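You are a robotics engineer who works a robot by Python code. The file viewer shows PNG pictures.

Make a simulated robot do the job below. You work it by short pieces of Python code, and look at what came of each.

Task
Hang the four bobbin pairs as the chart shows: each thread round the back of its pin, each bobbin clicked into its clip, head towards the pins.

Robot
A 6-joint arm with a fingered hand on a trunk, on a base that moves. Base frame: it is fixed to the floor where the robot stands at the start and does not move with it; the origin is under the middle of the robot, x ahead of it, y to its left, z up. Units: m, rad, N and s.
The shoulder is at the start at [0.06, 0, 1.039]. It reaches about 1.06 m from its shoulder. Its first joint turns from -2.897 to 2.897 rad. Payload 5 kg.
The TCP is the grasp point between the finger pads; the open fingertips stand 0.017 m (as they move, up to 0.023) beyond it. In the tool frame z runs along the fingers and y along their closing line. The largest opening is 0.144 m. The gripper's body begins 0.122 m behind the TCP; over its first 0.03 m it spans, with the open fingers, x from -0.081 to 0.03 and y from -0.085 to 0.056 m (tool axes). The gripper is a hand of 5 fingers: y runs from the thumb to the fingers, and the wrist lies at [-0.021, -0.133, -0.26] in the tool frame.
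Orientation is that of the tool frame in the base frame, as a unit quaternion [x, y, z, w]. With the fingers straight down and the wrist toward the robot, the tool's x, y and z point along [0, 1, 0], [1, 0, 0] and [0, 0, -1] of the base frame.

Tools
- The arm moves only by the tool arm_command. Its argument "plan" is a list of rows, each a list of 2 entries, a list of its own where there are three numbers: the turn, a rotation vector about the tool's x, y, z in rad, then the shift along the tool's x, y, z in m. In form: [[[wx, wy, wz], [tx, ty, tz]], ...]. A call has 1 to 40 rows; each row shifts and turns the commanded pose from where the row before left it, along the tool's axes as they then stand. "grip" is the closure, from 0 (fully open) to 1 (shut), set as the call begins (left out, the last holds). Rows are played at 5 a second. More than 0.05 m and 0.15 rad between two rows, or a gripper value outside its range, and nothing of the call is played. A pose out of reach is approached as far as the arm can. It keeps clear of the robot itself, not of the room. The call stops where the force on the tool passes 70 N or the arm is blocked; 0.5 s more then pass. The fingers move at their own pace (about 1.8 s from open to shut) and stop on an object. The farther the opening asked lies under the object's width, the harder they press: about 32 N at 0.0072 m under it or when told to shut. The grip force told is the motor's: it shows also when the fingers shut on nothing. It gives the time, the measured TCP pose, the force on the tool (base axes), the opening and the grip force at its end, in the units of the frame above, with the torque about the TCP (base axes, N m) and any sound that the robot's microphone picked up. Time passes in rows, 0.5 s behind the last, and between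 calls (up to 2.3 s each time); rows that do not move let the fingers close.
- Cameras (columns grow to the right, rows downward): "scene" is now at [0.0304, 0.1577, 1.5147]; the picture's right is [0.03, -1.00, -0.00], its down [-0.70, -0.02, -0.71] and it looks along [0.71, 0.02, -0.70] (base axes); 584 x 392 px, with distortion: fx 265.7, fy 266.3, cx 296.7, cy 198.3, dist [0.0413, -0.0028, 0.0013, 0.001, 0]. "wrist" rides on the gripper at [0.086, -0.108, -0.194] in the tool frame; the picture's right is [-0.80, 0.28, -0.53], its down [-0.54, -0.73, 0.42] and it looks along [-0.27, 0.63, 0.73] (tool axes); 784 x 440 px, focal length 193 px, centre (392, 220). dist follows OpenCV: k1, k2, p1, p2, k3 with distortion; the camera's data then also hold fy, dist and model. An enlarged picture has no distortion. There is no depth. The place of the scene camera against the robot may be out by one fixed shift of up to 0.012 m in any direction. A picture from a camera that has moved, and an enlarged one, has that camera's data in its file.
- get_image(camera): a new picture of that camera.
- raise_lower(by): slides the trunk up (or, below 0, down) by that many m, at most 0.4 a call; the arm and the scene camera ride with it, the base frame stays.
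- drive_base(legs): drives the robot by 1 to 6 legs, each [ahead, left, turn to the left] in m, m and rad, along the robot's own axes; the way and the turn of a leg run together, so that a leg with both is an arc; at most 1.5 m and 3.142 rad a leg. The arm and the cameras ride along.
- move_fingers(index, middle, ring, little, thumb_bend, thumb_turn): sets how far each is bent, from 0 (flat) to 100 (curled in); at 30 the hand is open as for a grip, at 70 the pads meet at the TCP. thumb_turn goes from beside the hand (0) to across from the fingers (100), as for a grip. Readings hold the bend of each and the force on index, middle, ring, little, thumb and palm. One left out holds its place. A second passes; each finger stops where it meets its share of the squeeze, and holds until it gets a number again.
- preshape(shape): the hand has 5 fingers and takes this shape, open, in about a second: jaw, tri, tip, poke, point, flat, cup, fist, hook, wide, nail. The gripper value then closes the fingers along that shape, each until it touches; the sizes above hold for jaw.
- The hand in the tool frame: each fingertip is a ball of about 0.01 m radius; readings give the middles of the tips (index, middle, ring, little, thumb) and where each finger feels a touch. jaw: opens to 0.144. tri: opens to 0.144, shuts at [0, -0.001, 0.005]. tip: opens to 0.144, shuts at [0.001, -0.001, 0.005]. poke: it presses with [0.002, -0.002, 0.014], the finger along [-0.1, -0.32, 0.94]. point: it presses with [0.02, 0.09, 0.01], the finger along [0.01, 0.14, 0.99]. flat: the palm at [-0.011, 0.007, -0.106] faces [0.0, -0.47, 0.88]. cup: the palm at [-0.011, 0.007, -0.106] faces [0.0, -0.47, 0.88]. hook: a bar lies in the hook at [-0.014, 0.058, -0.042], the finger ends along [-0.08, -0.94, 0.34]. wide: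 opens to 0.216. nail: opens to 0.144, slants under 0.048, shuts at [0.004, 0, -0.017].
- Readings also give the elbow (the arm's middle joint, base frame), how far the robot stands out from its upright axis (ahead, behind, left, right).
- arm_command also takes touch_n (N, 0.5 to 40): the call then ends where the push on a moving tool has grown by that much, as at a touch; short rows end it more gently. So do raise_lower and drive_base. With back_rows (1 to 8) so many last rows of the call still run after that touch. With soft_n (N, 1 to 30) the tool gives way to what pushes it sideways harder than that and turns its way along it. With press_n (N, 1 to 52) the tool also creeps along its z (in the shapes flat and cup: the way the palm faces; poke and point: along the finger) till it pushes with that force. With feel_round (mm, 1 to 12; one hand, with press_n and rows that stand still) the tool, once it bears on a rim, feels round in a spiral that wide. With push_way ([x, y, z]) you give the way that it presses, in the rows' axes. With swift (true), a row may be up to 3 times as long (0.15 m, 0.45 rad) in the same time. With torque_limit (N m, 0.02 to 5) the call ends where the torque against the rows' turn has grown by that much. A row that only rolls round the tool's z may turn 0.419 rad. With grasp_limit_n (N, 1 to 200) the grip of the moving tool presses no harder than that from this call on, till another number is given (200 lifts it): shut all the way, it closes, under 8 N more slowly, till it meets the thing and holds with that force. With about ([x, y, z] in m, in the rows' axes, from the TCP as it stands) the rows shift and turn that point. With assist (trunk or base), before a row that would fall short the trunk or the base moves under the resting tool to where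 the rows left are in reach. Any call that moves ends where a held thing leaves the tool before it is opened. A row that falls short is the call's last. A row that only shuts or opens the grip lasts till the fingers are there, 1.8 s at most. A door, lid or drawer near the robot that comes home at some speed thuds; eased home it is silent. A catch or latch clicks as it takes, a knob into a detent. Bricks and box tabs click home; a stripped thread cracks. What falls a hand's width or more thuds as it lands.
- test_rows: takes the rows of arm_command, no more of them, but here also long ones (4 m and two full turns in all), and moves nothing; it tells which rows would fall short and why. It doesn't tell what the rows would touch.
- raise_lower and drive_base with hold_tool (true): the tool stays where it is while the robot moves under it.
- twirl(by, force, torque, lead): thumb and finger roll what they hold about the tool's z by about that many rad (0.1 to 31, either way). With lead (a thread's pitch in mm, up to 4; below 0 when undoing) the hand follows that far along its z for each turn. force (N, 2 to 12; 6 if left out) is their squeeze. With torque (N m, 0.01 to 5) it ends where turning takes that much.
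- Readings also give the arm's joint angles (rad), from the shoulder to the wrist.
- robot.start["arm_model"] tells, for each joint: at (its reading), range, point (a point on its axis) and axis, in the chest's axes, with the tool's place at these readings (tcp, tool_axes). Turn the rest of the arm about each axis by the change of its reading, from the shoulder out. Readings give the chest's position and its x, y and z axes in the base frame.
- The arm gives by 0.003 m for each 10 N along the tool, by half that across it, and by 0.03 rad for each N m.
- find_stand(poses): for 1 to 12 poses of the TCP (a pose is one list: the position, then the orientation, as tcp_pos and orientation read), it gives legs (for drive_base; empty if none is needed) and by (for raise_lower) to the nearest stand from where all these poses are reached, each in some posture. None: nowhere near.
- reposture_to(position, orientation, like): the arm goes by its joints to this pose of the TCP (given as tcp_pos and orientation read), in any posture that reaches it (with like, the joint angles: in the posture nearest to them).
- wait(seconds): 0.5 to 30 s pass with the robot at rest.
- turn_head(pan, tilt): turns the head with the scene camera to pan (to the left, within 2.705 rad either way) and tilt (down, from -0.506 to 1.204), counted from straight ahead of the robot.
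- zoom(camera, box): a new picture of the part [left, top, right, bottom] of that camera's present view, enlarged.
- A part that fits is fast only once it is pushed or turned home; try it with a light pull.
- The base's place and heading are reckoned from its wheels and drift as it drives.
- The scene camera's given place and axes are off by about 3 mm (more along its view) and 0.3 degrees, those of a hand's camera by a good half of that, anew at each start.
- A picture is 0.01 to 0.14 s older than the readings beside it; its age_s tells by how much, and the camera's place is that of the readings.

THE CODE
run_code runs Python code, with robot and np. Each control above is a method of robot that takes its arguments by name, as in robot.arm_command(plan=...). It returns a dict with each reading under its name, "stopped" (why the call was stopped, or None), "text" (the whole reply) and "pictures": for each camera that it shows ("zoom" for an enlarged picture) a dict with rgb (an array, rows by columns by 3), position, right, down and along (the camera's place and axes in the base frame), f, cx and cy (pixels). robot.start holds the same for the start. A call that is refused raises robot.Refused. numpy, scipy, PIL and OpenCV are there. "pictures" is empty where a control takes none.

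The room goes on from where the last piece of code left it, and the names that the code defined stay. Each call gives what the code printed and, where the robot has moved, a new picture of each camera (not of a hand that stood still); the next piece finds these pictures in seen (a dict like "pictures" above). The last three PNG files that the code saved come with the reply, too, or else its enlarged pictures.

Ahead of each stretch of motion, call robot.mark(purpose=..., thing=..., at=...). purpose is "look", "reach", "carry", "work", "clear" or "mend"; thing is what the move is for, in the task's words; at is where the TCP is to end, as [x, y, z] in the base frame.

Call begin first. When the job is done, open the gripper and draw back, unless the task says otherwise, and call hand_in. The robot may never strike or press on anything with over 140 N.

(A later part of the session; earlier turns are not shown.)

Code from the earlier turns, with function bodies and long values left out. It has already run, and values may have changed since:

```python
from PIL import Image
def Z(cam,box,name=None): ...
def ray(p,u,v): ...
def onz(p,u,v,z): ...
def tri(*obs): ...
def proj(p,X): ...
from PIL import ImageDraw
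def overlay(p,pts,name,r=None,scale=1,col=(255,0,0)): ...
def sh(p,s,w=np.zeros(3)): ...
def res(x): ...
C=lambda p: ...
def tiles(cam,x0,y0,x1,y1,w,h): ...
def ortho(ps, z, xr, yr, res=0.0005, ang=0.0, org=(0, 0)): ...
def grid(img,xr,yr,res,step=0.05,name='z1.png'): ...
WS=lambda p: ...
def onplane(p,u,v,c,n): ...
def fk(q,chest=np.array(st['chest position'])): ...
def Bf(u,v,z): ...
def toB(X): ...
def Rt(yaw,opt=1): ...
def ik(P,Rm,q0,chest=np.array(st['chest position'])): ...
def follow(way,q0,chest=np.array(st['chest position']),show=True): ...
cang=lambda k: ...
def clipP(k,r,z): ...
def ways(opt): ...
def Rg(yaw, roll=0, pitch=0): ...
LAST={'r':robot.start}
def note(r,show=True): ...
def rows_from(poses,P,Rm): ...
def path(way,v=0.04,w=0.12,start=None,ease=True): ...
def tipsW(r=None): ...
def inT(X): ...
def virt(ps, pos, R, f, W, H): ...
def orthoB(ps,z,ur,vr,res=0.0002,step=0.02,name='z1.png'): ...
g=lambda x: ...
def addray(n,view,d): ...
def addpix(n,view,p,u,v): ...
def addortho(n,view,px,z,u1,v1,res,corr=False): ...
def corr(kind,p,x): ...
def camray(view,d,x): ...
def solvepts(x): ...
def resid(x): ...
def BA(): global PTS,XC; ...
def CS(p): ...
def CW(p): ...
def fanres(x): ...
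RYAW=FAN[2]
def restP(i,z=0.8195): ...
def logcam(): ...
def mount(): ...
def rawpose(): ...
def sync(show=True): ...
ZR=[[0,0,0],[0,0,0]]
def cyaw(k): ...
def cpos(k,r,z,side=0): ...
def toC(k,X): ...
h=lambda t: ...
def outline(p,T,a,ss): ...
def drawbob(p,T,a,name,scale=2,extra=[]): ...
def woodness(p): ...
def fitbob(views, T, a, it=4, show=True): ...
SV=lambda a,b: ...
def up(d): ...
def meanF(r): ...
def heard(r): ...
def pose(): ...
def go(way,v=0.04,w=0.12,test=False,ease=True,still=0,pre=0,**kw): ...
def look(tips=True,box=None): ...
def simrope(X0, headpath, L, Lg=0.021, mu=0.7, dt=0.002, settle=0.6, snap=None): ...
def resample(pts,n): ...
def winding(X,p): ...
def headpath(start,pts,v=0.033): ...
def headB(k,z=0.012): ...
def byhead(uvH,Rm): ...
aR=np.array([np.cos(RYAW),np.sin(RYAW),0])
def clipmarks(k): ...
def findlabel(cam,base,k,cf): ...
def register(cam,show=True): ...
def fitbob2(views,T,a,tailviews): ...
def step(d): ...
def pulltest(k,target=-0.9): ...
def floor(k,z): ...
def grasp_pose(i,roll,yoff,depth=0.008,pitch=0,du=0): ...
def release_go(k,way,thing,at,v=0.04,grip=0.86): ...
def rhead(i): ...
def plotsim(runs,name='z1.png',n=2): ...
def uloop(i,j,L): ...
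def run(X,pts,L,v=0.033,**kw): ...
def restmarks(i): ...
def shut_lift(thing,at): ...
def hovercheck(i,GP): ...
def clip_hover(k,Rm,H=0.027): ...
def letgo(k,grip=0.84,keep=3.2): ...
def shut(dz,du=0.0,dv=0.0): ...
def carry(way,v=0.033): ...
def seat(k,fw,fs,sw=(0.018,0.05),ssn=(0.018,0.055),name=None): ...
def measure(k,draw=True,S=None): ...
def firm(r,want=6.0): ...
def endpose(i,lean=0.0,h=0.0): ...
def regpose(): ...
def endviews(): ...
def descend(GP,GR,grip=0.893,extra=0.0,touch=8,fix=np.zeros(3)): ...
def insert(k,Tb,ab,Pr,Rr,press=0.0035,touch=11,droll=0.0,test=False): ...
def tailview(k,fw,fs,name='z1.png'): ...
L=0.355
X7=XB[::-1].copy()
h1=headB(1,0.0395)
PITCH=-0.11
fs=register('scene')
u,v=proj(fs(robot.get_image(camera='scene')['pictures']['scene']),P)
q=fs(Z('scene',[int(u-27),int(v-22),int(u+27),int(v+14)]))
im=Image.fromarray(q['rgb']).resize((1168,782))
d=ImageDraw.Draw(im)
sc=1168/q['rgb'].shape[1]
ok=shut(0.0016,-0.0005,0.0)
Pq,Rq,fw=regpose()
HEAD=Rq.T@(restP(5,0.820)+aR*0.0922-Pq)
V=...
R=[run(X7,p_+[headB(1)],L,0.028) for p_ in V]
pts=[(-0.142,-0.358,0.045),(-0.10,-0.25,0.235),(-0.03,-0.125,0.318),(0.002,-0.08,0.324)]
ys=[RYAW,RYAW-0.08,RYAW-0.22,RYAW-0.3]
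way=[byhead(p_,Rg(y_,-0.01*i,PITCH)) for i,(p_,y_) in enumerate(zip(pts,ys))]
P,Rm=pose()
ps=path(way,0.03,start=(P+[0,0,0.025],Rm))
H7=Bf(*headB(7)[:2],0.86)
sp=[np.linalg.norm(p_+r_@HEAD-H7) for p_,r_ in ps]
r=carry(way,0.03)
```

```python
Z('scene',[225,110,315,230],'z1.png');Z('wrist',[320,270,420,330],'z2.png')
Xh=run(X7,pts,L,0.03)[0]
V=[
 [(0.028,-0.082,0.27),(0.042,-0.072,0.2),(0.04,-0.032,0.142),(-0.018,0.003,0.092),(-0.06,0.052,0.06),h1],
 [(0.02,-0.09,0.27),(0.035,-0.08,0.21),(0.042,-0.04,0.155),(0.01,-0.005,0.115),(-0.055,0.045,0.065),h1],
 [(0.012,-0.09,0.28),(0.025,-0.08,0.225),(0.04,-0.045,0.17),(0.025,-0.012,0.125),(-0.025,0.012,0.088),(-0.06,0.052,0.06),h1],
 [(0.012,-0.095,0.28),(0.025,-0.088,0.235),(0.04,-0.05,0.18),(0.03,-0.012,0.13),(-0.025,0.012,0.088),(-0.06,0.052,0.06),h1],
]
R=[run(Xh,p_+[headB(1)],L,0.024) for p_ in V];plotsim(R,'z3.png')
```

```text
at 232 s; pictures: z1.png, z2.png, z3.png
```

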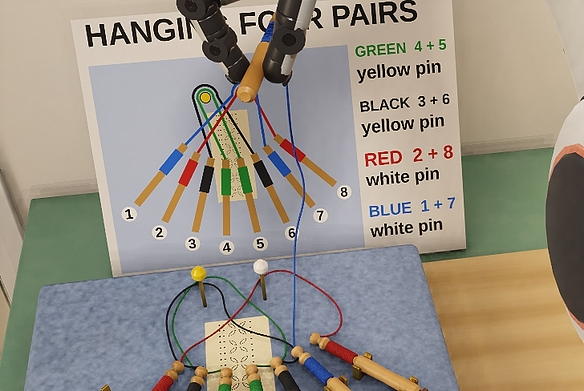

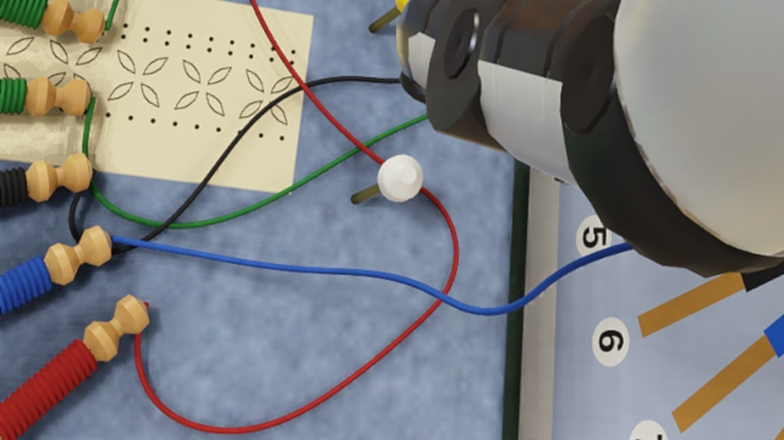

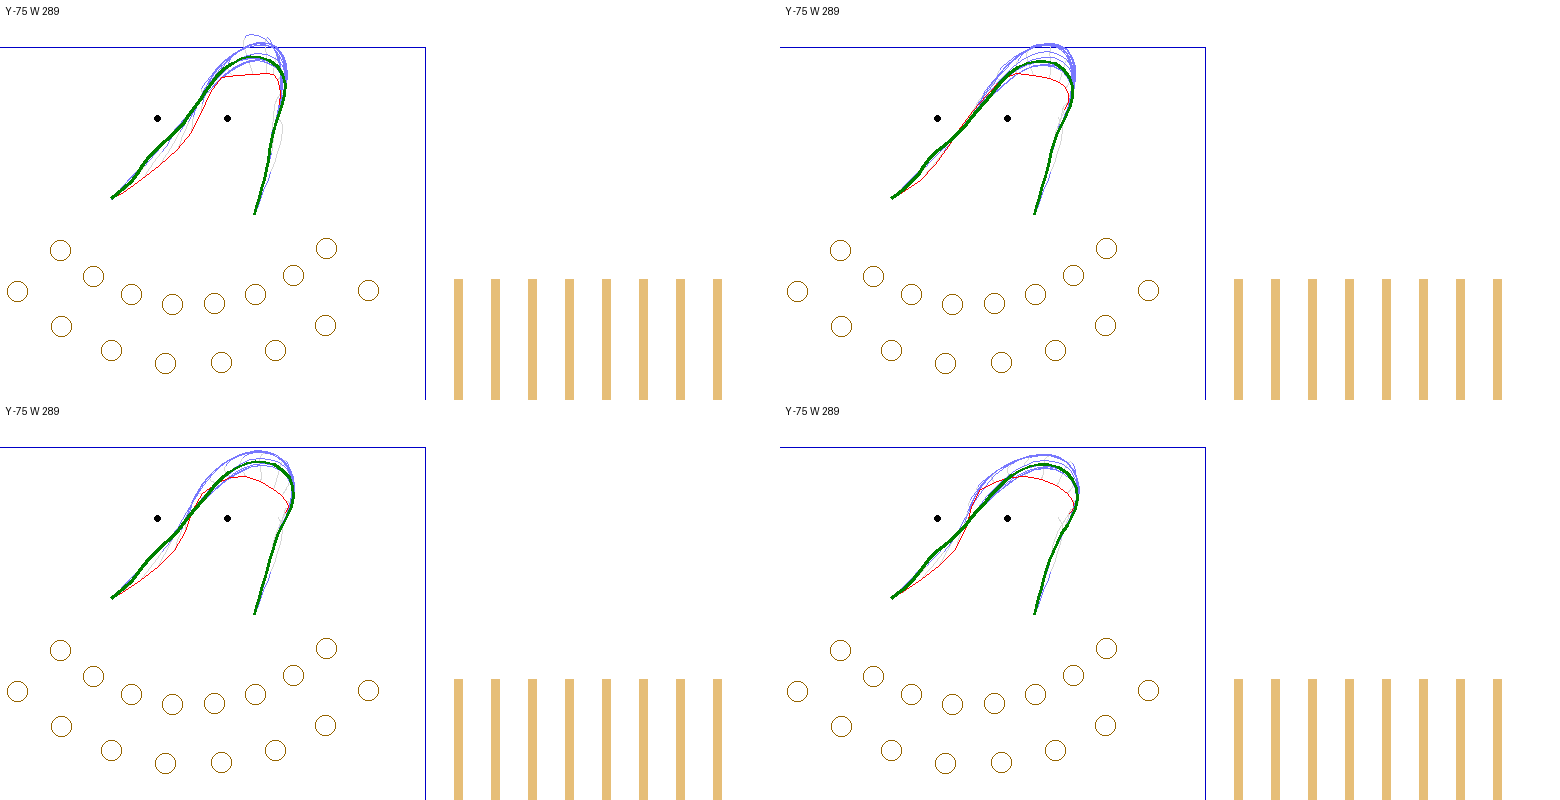

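```python
pA=[(0.013,-0.088,0.28),(0.027,-0.08,0.225),(0.042,-0.048,0.172)]
ys=[RYAW-0.34,RYAW-0.38,RYAW-0.44]
way=[byhead(p_,Rg(y_,-0.04-0.01*i,PITCH)) for i,(p_,y_) in enumerate(zip(pA,ys))]
r=go(way,v=0.024);print(r['joint angles'],heard(r))
sync()
Z('scene',[215,150,325,245],'z1.png');Z('wrist',[270,220,470,370],'z2.png')
```

```text
t 234.4 stop None tcp [0.6515 0.3147 1.0286] B [-0.0409 -0.0092  1.0286] F [0.5, 0.8, -0.1] w 0.0071 gf 11.9 ff [11.7, 0.0, 0.0, 0.1, 11.7, 0.0]
    ['touch: [[0.0026, 0.0063, 0.0056], -, -, -, [0.0001, -0.0072, 0.0049]]', "joints allow a turn about the tool's z of: [2.618, -0.698]"]
[-0.298, 0.576, 0.0, 1.14, 0.159, 1.463, -1.552] []
cam-derived tcp [0.6535 0.3138 1.0285] B [-0.0391 -0.0105  1.0285] diff [ 1.9684 -0.9381 -0.0633] rot [ 0.001  -0.0032  0.0005]
at 235 s; pictures: scene, wrist, z1.png, z2.png
```

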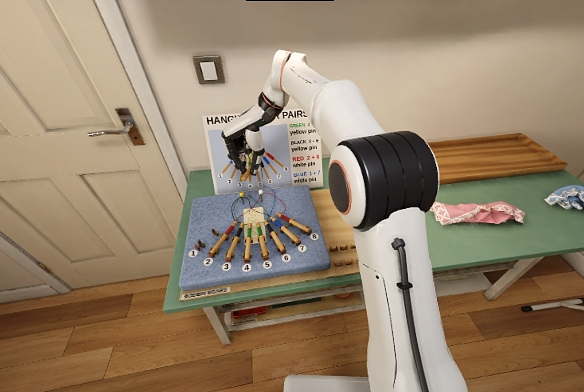

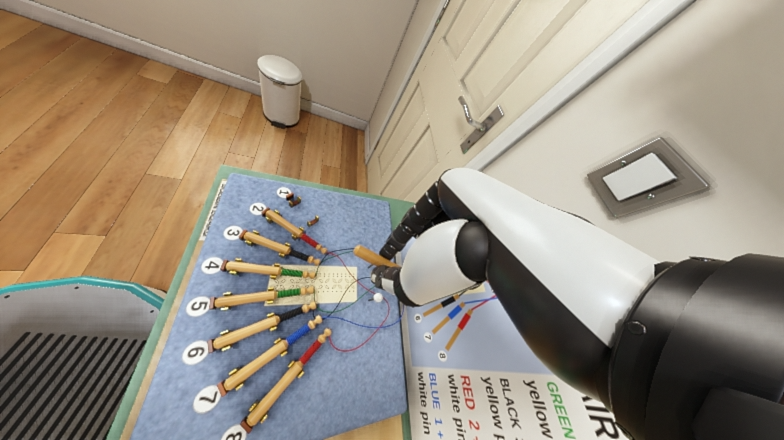

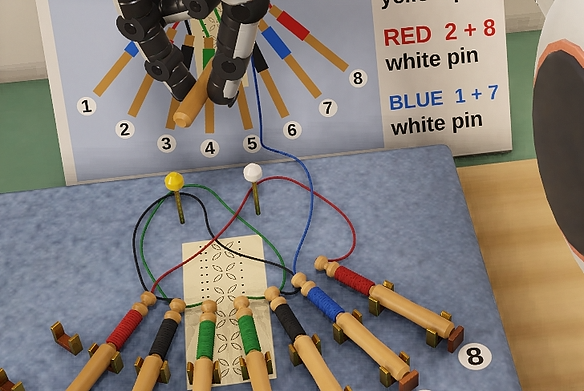

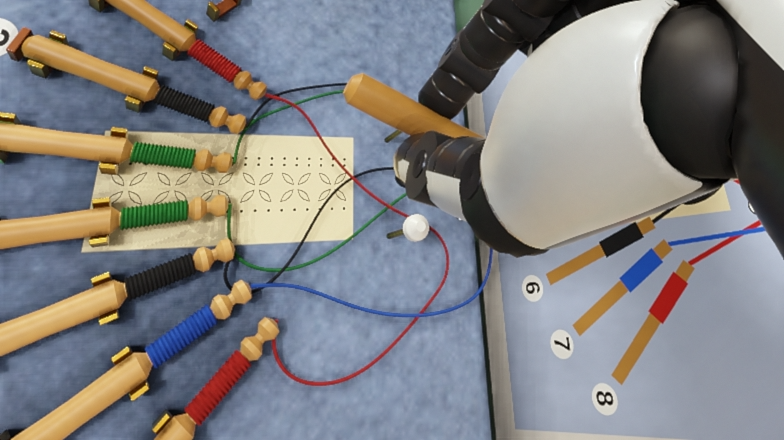

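```python
R1=Rg(cyaw(1),-0.1,PITCH)
pB=[(0.025,-0.012,0.127),(-0.027,0.010,0.089),(-0.062,0.05,0.06)]
ys=[RYAW-0.53,cyaw(1)+0.13,cyaw(1)+0.03]
way=[byhead(p_,Rg(y_,-0.07-0.012*i,PITCH)) for i,(p_,y_) in enumerate(zip(pB,ys))]+[clip_hover(1,R1,0.026)]
r=go(way,v=0.024);print(r['joint angles'],heard(r))
Z('wrist',[330,250,560,420],'z3.png')
Tb,ab,Pr,Rr=measure(1,S=(SV(0.005,0.026),SV(0.005,0.026)))
```

```text
t 238.0 stop None tcp [0.53   0.4424 0.8938] B [-0.1368  0.1386  0.8938] F [0.5, 0.0, 0.1] w 0.0072 gf 12.2 ff [11.9, 0.0, 0.1, 0.0, 11.9, 0.1]
    ['touch: [[0.002, 0.0066, 0.0057], -, -, -, [0.0009, -0.0061, 0.0049]]', "joints allow a turn about the tool's z of: [0.175, -1.745]"]
[-0.627, 0.431, 0.0, 1.686, 0.304, 0.679, -0.82] []
cam-derived tcp [0.5308 0.4414 0.895 ] B [-0.1362  0.1375  0.895 ] diff [ 0.8342 -0.9948  1.1647] rot [-0.0012 -0.      0.0004]
wrist labels [1, 2, 3] shift mm [-0.1048  2.9709  0.5882] rot [0.0017 0.0001 0.0003] max res mm 0.06
scene labels [1, 2, 3, 4, 5, 6, 7] shift mm [ 0.3816  0.5363 -0.2403] rot [-0.      0.0002 -0.0006] max res mm 0.08
fit n 51 median res mm 0.062198678876184105
tail shift -0.002
tcp [0.1985 0.0036 0.8956] tail in tool [ 0.0404 -0.0015  0.0107] axis in tool [-0.997   0.0241 -0.074 ]
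tail [0.2397 0.0014 0.8895] rear [0.2278 0.0017 0.889 ] front [0.1738 0.0029 0.8871]
at 238 s; pictures: scene, wrist, z3.png, z1.png, z2.png
```

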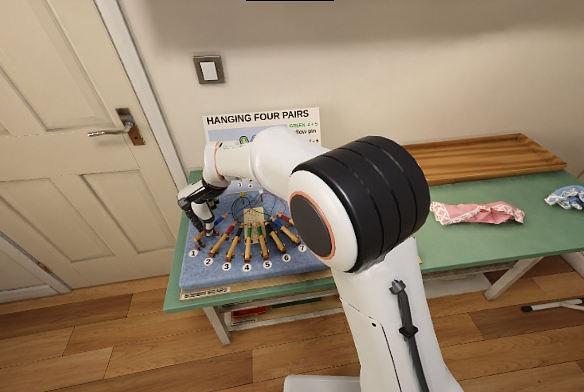

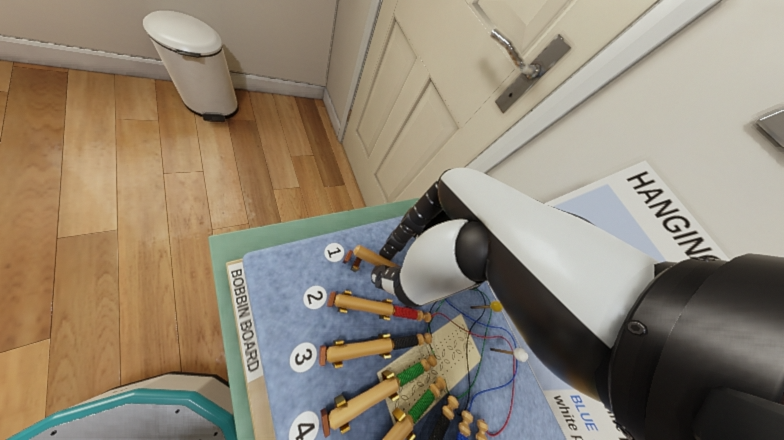

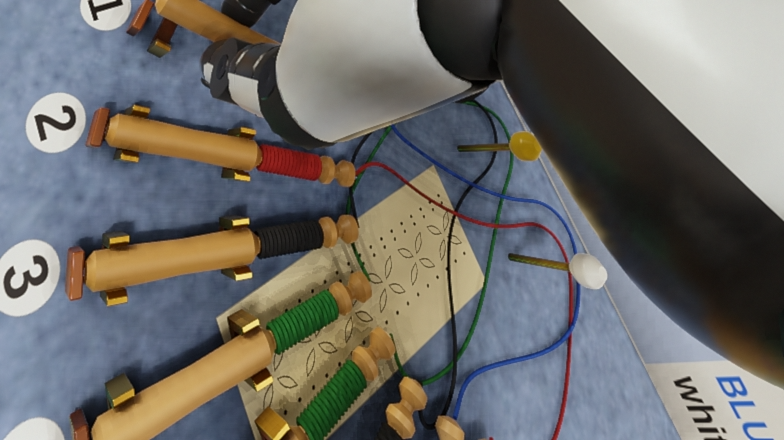

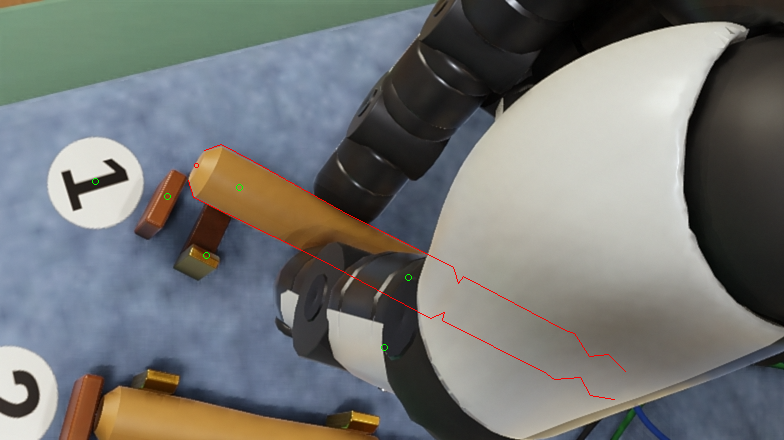

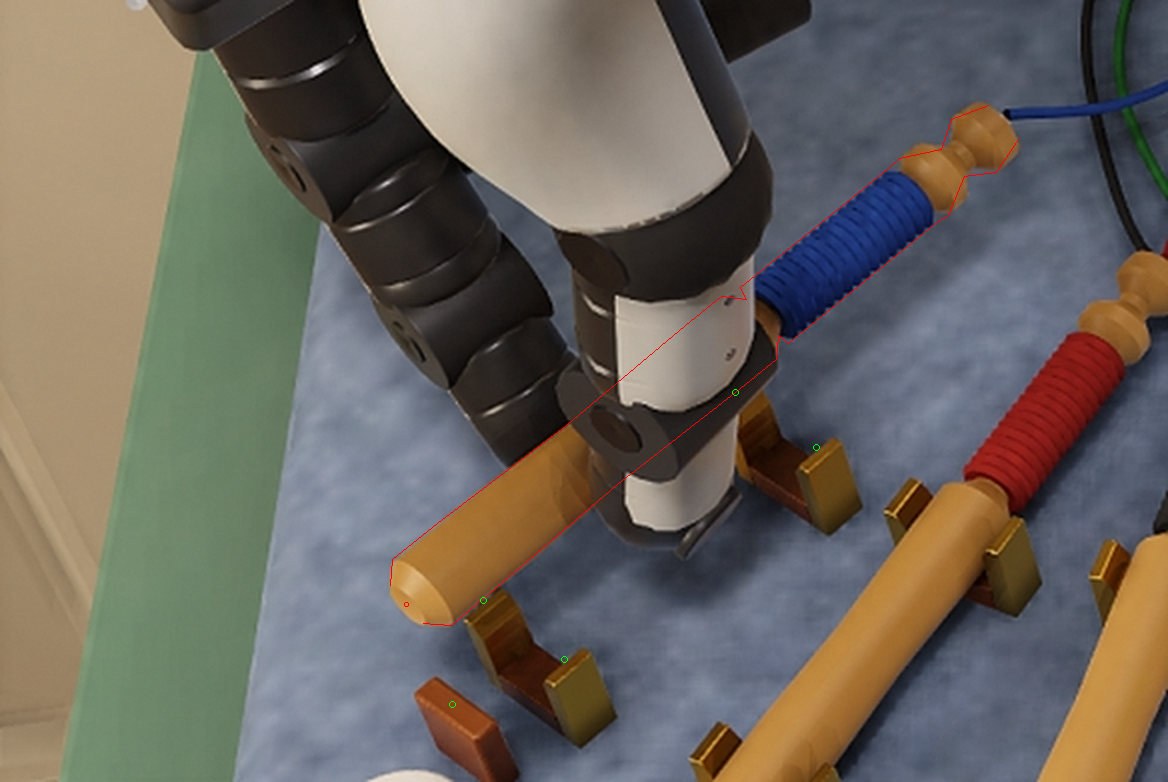

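```python
assert insert(1,Tb,ab,Pr,Rr,press=0.003,droll=0.075,test=True)
r=insert(1,Tb,ab,Pr,Rr,press=0.003,droll=0.075)
print(meanF(r),heard(r))
Pq,Rq,fw=regpose();fs=register('scene')
qa,qb=tailview(1,fw,fs,'z3.png')
```

```text
correction mm [  1.7706  -3.9082 -28.0878] turn [-0.02   -0.029  -0.0231]
every row is in reach
fingertips at the last pose, as now bent (base frame): [[0.536, 0.45, 0.857], [0.544, 0.427, 0.945], [0.563, 0.41, 0.954], [0.575, 0.4, 0.96], [0.52, 0.426, 0.86]]
correction mm [  1.7706  -3.9082 -28.0878] turn [-0.02   -0.029  -0.0231]
t 240.5 stop None tcp [0.5309 0.4375 0.8668] B [-0.1368  0.1337  0.8668] F [-0.4, -1.3, 5.4] w 0.0072 gf 12.3 ff [12.1, 0.0, 0.1, 0.1, 13.7, 0.0]
    ['mean force: [-0.56, -1.54, 6.6]', 'touch: [[0.0014, 0.0059, 0.0057], -, -, -, [0.0011, -0.007, 0.0049]]', "joints allow a turn about the tool's z of: [0.0, -1.745]", 'heard: snap']
[-0.63, 0.412, 0.0, 1.815, 0.524, 0.457, -0.929]
cam-derived tcp [0.5304 0.438  0.8676] B [-0.1373  0.1343  0.8676] diff [-0.5262  0.5255  0.8213] rot [-0.0011  0.0009  0.0006]
[-0.56 -1.54  6.6 ] ['heard: snap']
wrist labels [1, 2, 3] shift mm [ 0.9695  2.5061 -0.1748] rot [ 0.001  -0.0004  0.0007] max res mm 0.06
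registered tcp B [-0.1358  0.1368  0.8675] raw [-0.1368  0.1337  0.8668]
scene labels [1, 2, 3, 4, 5, 6, 7] shift mm [ 0.3499  0.4934 -0.1898] rot [-0.0001  0.0002 -0.0007] max res mm 0.08
at 241 s; pictures: scene, wrist, z1.png, z2.png, z3.png
```

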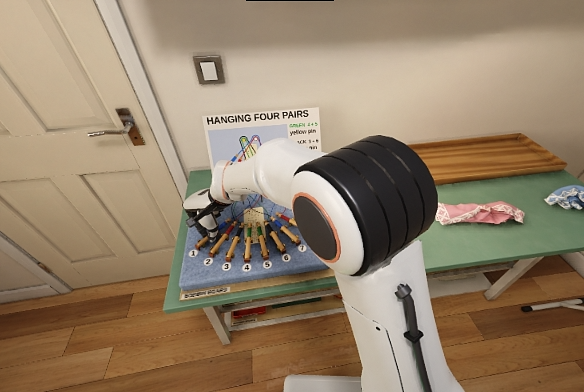

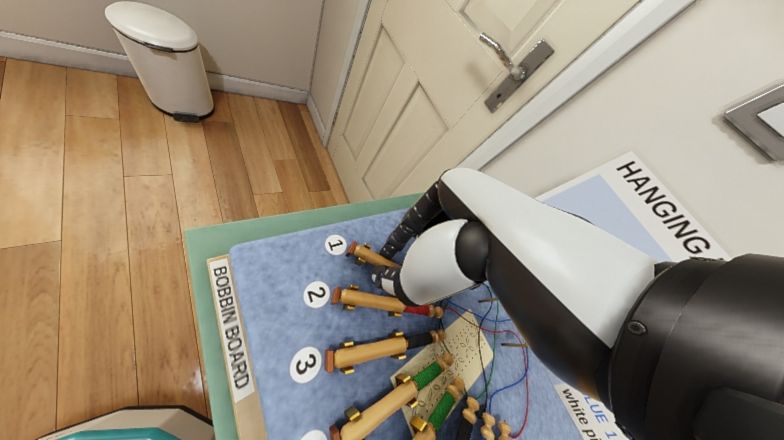

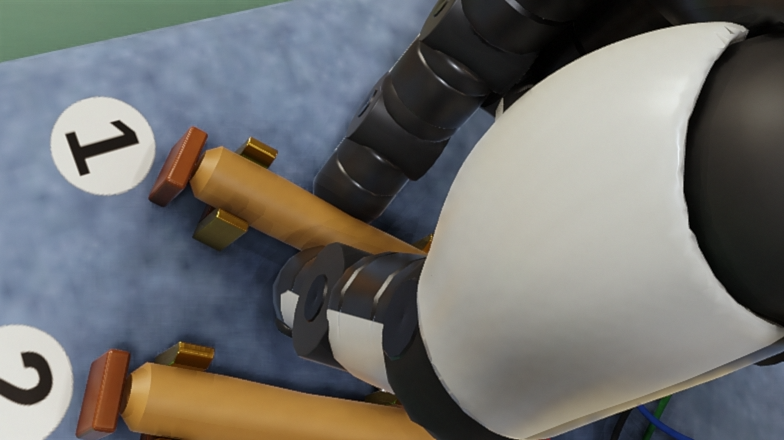

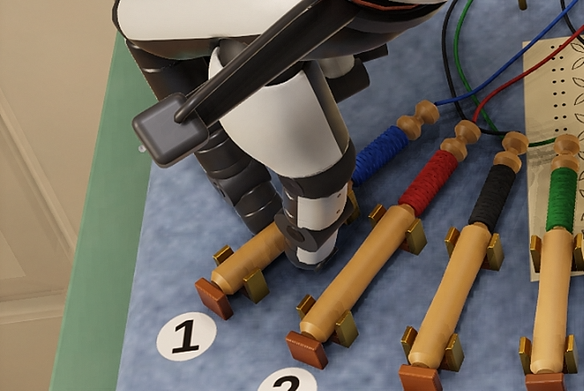

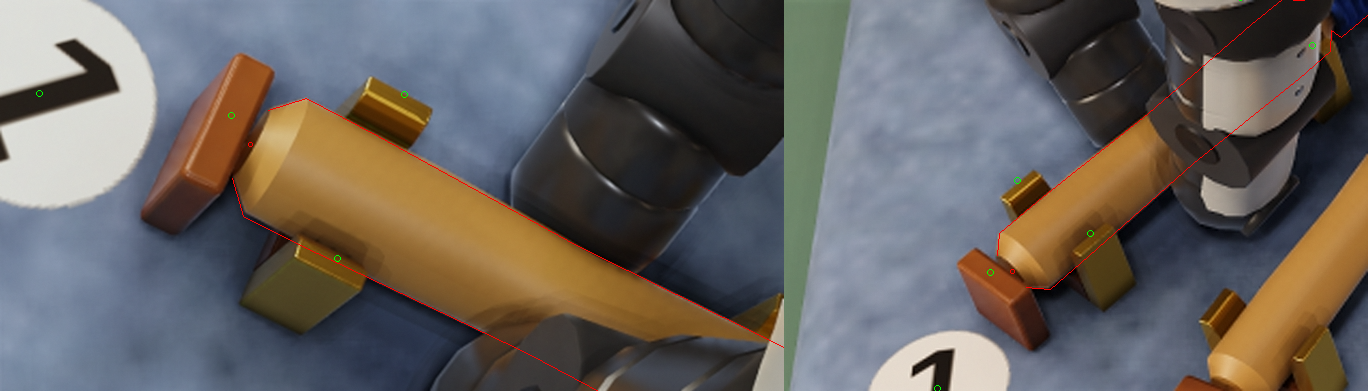

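```python
LAST['r']=r
ok=letgo(1,0.84,keep=3.2);print(ok)
Pq,Rq,fw=regpose();fs=register('scene')
qa,qb=tailview(1,fw,fs,'z2.png')
```

```text
t 241.0 stop None tcp [0.5308 0.4374 0.8669] B [-0.137   0.1336  0.8669] F [0.1, -1.6, 4.2] w 0.0072 gf 11.9 ff [12.0, 0.0, 0.1, 0.0, 13.1, 0.0]
    ['touch: [[0.0011, 0.0058, 0.006], -, -, -, [0.0009, -0.0073, 0.0051]]', "joints allow a turn about the tool's z of: [0.0, -1.745]"]
t 242.9 stop None tcp [0.5305 0.4374 0.8671] B [-0.1373  0.1336  0.8671] F [-0.2, 0.8, 1.2] w 0.0263 gf 0.0 ff [0.9, 0.1, 0.0, 0.0, 0.0, 0.1]
    ['mean force: [-0.11, -0.31, 1.08]', 'touch: [[0.0045, 0.0276, 0.0181], -, -, -, -]', "joints allow a turn about the tool's z of: [0.0, -1.745]", 'heard: pop']
[0.0005, 0.0246, 0.0055] [-0.0006, -0.0247, 0.0062]
False
wrist labels [1, 2, 3] shift mm [ 0.9297  2.5115 -0.2133] rot [ 0.001  -0.0003  0.0006] max res mm 0.06
registered tcp B [-0.1361  0.1368  0.8678] raw [-0.1373  0.1336  0.8671]
scene labels [1, 2, 3, 4, 5, 6, 7] shift mm [ 0.3516  0.551  -0.185 ] rot [-0.0001  0.0002 -0.0006] max res mm 0.08
at 243 s; pictures: scene, wrist, z1.png, z2.png
```

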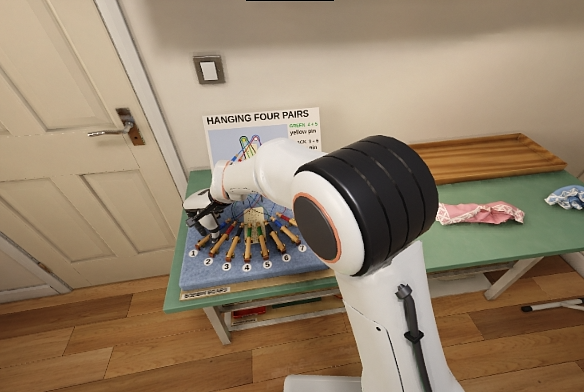

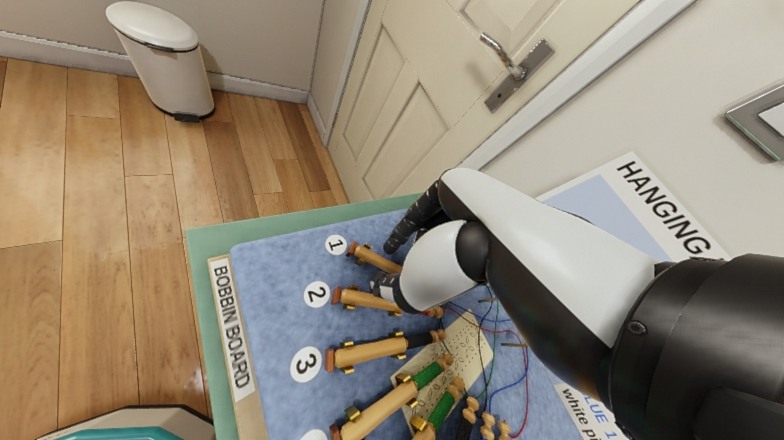

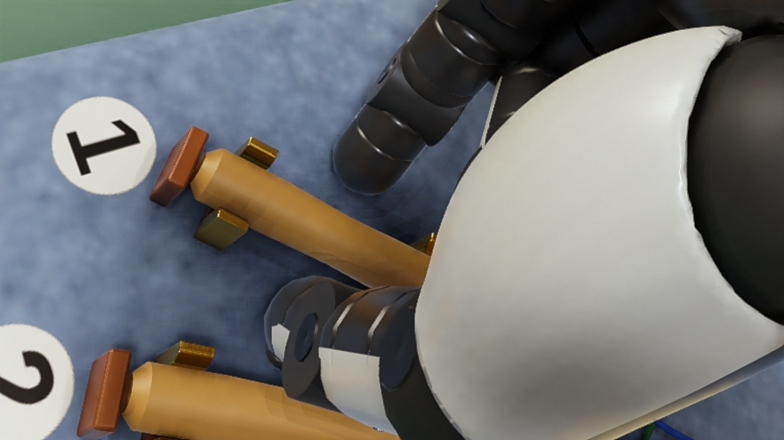

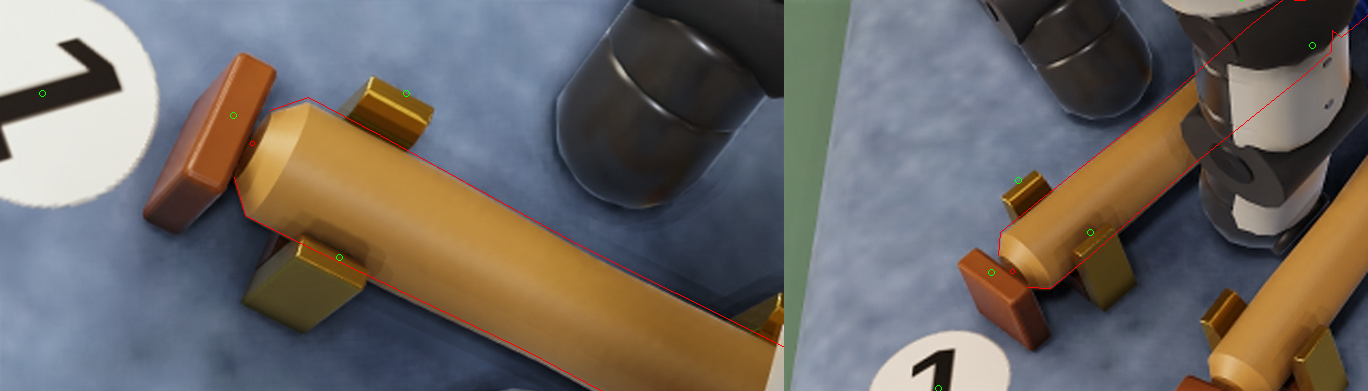

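```python
import cv2
A=np.array(Image.open('z3.png').convert('RGB')).astype(float);B=np.array(Image.open('z2.png').convert('RGB')).astype(float)
def shiftof(A,B,box):
    x0,y0,x1,y1=box;a=cv2.GaussianBlur((A[y0:y1,x0:x1,1]).astype(np.float32),(0,0),1.5);b=cv2.GaussianBlur((B[y0:y1,x0:x1,1]).astype(np.float32),(0,0),1.5)
    W=np.eye(2,3,dtype=np.float32);cc,W=cv2.findTransformECC(a,b,W,cv2.MOTION_TRANSLATION,(3,200,1e-6),None,1);return W[:,2].round(2),round(cc,3)
for nm,bx in[('stop1',(950,245,1000,340)),('label1',(870,335,1000,390)),('bob2 tail',(1205,345,1262,375)),('bob2 body',(1300,270,1365,320)),('bob1 tail',(995,225,1060,290)),('w stop1',(140,50,240,230)),('w bob1',(430,140,500,330))]:
    print(nm,shiftof(A,B,bx))
D=np.clip(128+(B-A*B.mean()/A.mean())*3,0,255).astype(np.uint8);Image.fromarray(D).save('z1.png')
a=r['pictures']['wrist']['rgb'].astype(float);b=robot.get_image(camera='wrist')['pictures']['wrist']['rgb'].astype(float)
a=cv2.resize(a[230:380,310:460],None,fx=5,fy=5,interpolation=cv2.INTER_CUBIC);b=cv2.resize(b[230:380,310:460],None,fx=5,fy=5,interpolation=cv2.INTER_CUBIC)
Image.fromarray(np.clip(np.hstack([a,b]),0,255).astype(np.uint8)).save('z4.png')
print(toC(1,Pq),[toC(2,Pq+Rq@np.array(t_)) for t_ in np.array(LAST['r']['fingertips'])[[4]]]);print(LAST['r']['text'])
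```

```text
stop1 (array([0.68, 0.13], dtype=float32), 0.995)
label1 (array([ 0.62, -0.05], dtype=float32), 1.0)
bob2 tail (array([0.67, 0.01], dtype=float32), 0.999)
bob2 body (array([0.39, 0.75], dtype=float32), 0.997)
bob1 tail (array([1.96, 0.13], dtype=float32), 0.993)
w stop1 (array([ 2.17, -0.6 ], dtype=float32), 0.999)
w bob1 (array([-5.14,  1.96], dtype=float32), 0.955)
Traceback (most recent call last):
  File "code130", line 10, in <module>
    a=r['pictures']['wrist']['rgb'].astype(float);b=robot.get_image(camera='wrist')['pictures']['wrist']['rgb'].astype(float)
      ~~~~~~~~~~~~~^^^^^^^^^
KeyError: 'wrist'
at 243 s; pictures: z1.png
```

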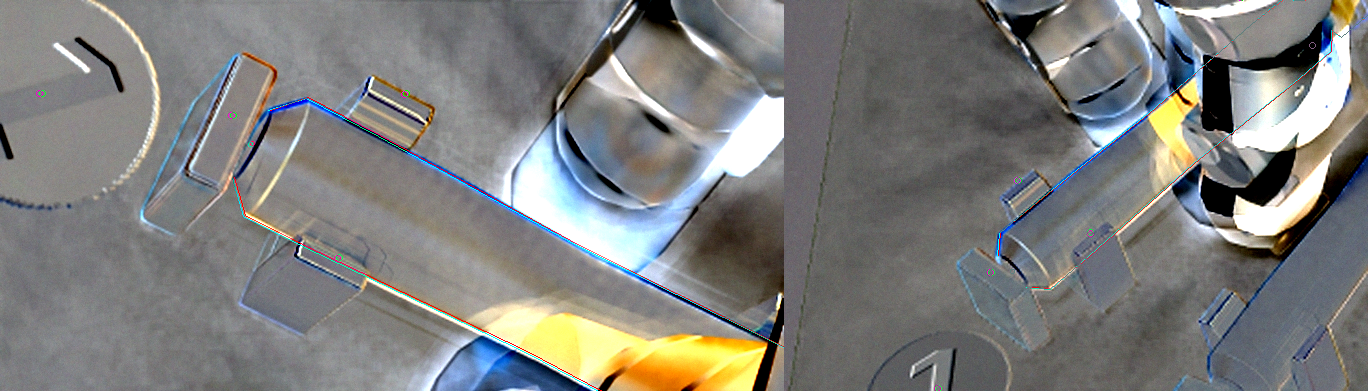

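```python
c=toC(1,Pq);print(c,Rq.T@(cpos(1,c[0],0.860)-Pq))
y=cyaw(1);l1=np.array([-np.sin(y),np.cos(y),0]);a1=np.array([np.cos(y),np.sin(y),0])
off=Rq.T@(cpos(1,c[0],0.860)-Pq)
robot.mark(purpose='mend',thing='blue bobbin in clip 1',at=(pose()[0]+[0,0,0.002]).tolist())
d=np.array([0,0,0.8699-Pq[2]])+l1*(off[1]+0.0005)*np.sign(Rq[:,1]@l1)
print(d)
r=note(robot.arm_command(plan=[step(d),ZR,ZR,ZR,ZR,ZR,ZR],grip=1.0,grasp_limit_n=12))
if min(r['finger forces'][0],r['finger forces'][4])<8: r=note(robot.wait(seconds=0.6))
Pq,Rq,fw=regpose();print(toC(1,Pq));Z('wrist',[345,215,445,305],'z1.png')
```

```text
[0.1959 0.0005 0.8678] [-0.0006 -0.0003  0.0078]
[0.0001 0.0001 0.0021]
t 244.8 stop None tcp [0.5307 0.438  0.8665] B [-0.137   0.1342  0.8665] F [-1.4, -3.2, 1.5] w 0.0075 gf 12.6 ff [9.9, 0.1, 0.1, 0.0, 13.7, 0.0]
    ['mean force: [-0.64, -1.55, 1.68]', 'touch: [[0.0018, 0.0077, 0.0063], -, -, -, [0.0002, -0.0067, 0.0055]]', "joints allow a turn about the tool's z of: [0.0, -1.745]", 'heard: snap']
wrist labels [1, 2, 3] shift mm [0.6331 2.8278 0.1557] rot [ 0.0014 -0.0003 -0.0003] max res mm 0.06
registered tcp B [-0.136   0.136   0.8677] raw [-0.137   0.1342  0.8665]
[0.1953 0.     0.8677]
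at 245 s; pictures: scene, wrist, z1.png
```

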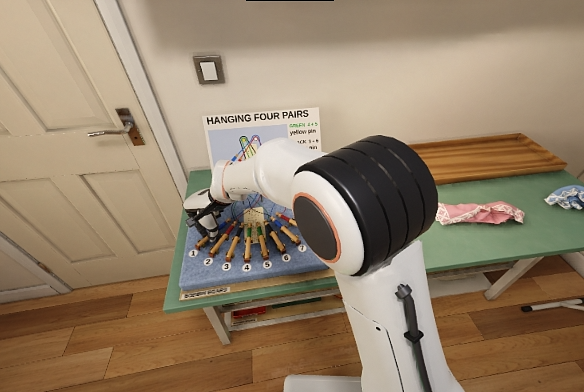

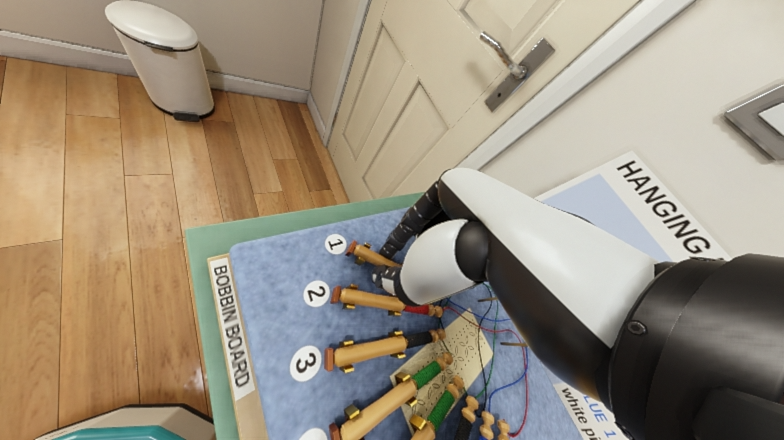

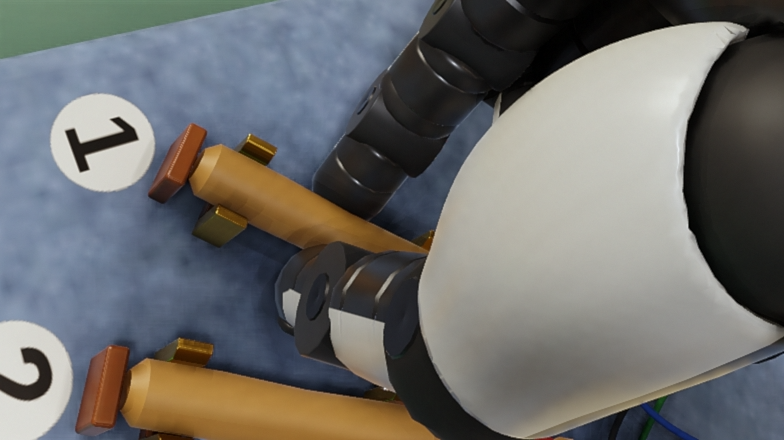

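```python
robot.mark(purpose='mend',thing='blue bobbin in clip 1',at=pose()[0].tolist())
f=meanF(r);d=np.array([0,-0.0004,-0.0026])
r=note(robot.arm_command(plan=[step(d/2)]*2+[ZR]*3,grasp_limit_n=6))
Pq,Rq,fw=regpose();print(toC(1,Pq));Z('wrist',[345,215,445,305],'z1.png')
```

```text
t 246.3 stop None tcp [0.5307 0.4385 0.8661] B [-0.1369  0.1347  0.8661] F [-2.5, -2.0, 6.8] w 0.0066 gf 5.8 ff [9.4, 0.0, 0.0, 0.1, 8.6, 0.0]
    ['mean force: [-2.4, -1.06, 6.17]', 'touch: [[0.0023, 0.0092, 0.0084], -, -, -, [-0.0001, -0.007, 0.0047]]', "joints allow a turn about the tool's z of: [0.0, -1.745]"]
wrist labels [1, 2, 3] shift mm [-0.7194  2.6056  0.7091] rot [0.0011 0.0004 0.001 ] max res mm 0.08
registered tcp B [-0.136   0.1364  0.8672] raw [-0.1369  0.1347  0.8661]
[0.1955 0.0003 0.8672]
at 246 s; pictures: scene, wrist, z1.png
```

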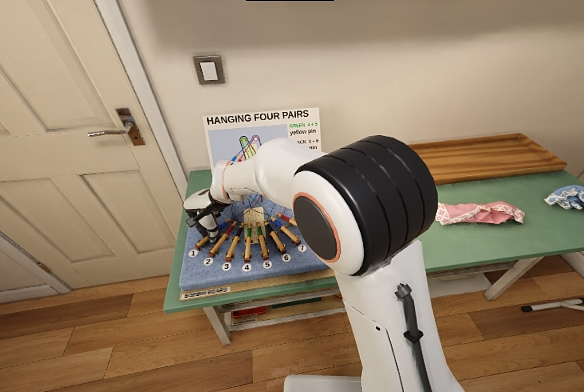

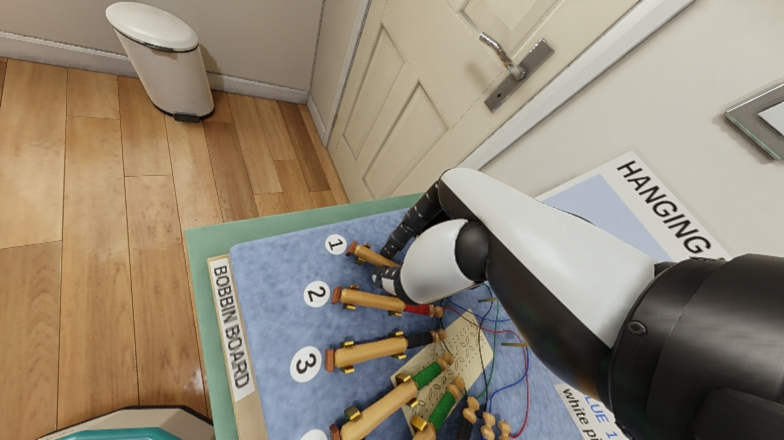

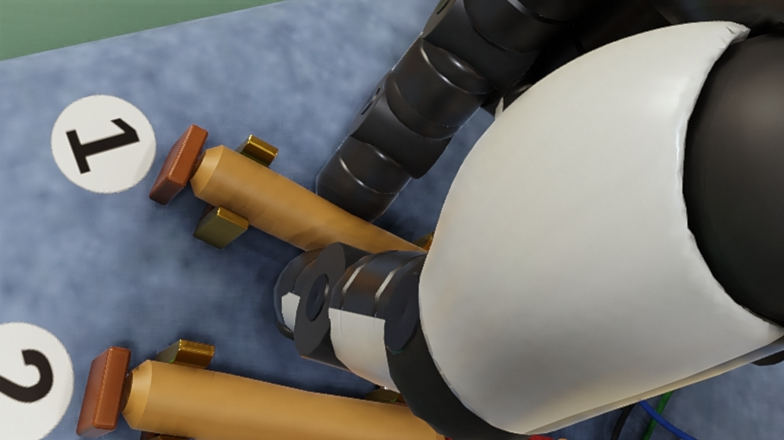

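```python
robot.mark(purpose='clear',thing='bobbin in clip 1',at=(pose()[0]+[0,0,0.04]).tolist())
r=note(robot.arm_command(plan=[ZR],grip=0.865));print(r['fingertips'][0],r['fingertips'][4])
Pq,Rq,fw=regpose();fs=register('scene');print(toC(1,Pq))
qa,qb=tailview(1,fw,fs,'z2.png');Z('wrist',[345,215,445,305],'z1.png')
```

```text
t 248.7 stop None tcp [0.5305 0.438  0.8665] B [-0.1372  0.1342  0.8665] F [0.0, 0.2, 0.4] w 0.0232 gf 0.0 ff [0.8, 0.1, 0.0, 0.1, 0.0, 0.1]
    ['mean force: [-0.53, -0.22, 0.71]', 'touch: [[0.004, 0.0257, 0.018], -, -, -, -]', "joints allow a turn about the tool's z of: [0.0, -1.745]"]
[0.0002, 0.0234, 0.0049] [-0.0005, -0.0208, 0.0035]
wrist labels [1, 2, 3] shift mm [-0.7343  2.657   0.7433] rot [0.0011 0.0004 0.0011] max res mm 0.08
registered tcp B [-0.1363  0.136   0.8677] raw [-0.1372  0.1342  0.8665]
scene labels [1, 2, 3, 4, 5, 6, 7] shift mm [ 0.3507  0.4911 -0.1882] rot [-0.0002  0.0002 -0.0006] max res mm 0.08
[ 0.1955 -0.0002  0.8677]
at 249 s; pictures: scene, wrist, z2.png, z1.png
```

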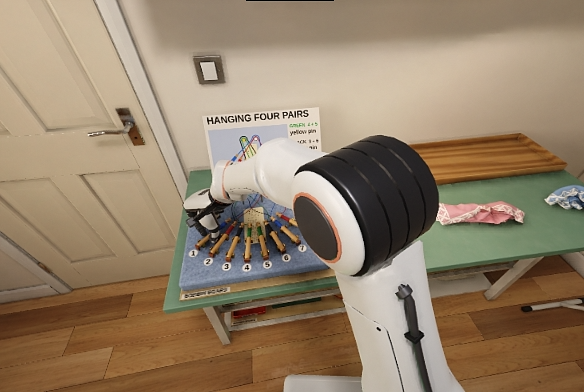

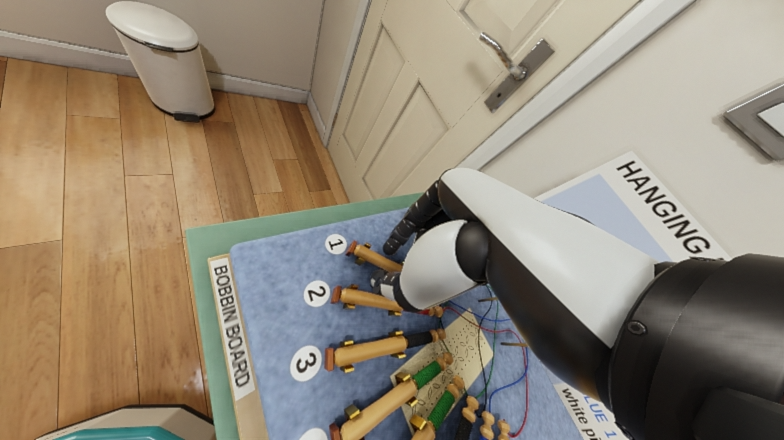

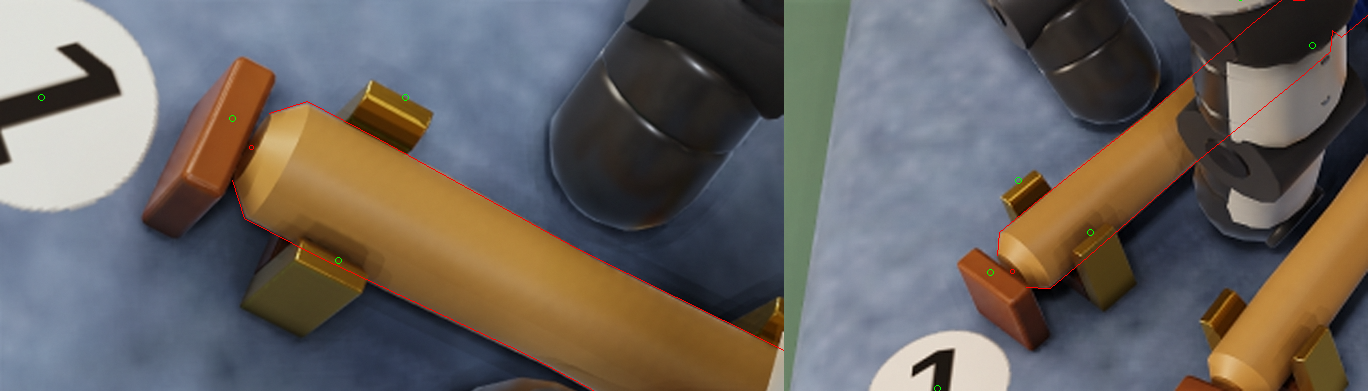

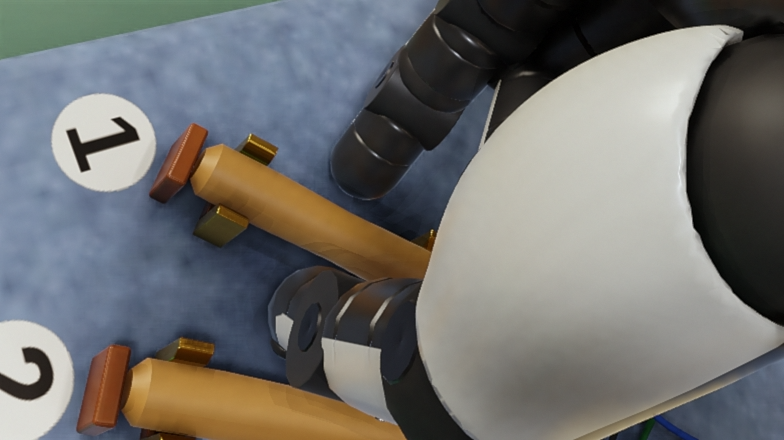

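```python
P,Rm=pose()
robot.mark(purpose='clear',thing='bobbin in clip 1',at=(P+[0,0,0.06]).tolist())
ps=[(P+[0,0,z]+l1*s_,Rm) for z,s_ in[(0.005,0),(0.013,0),(0.026,0),(0.044,0),(0.06,0)]]
rows=rows_from(ps,P,Rm);t=robot.test_rows(plan=rows)['text'];assert t.startswith('every'),t
r=note(robot.arm_command(plan=rows));print(r['joint angles'],heard(r))
Pq,Rq,fw=regpose();fs=register('scene')
qa,qb=tailview(1,fw,fs,'z1.png');tailview(2,fw,fs,'z2.png');Z('wrist',[320,240,560,420],'z3.png')
```

```text
t 250.2 stop None tcp [0.5296 0.4359 0.9235] B [-0.1384  0.1323  0.9235] F [-0.6, 0.3, -0.5] w 0.019 gf 0.1 ff [0.0, 0.1, 0.0, 0.0, 0.1, 0.0]
    ["joints allow a turn about the tool's z of: [0.0, -1.745]"]
[-0.628, 0.332, 0.0, 1.775, 0.356, 0.578, -0.81] []
wrist labels [1, 2, 3, 4] shift mm [0.0439 2.3242 1.1399] rot [0.0004 0.0002 0.0009] max res mm 0.12
registered tcp B [-0.1366  0.1351  0.9248] raw [-0.1384  0.1323  0.9235]
scene labels [1, 2, 3, 4, 5, 6, 7] shift mm [ 0.3055  0.3617 -0.1546] rot [-0.0001  0.0002 -0.0006] max res mm 0.08
at 250 s; pictures: scene, wrist, z1.png, z2.png, z3.png
```

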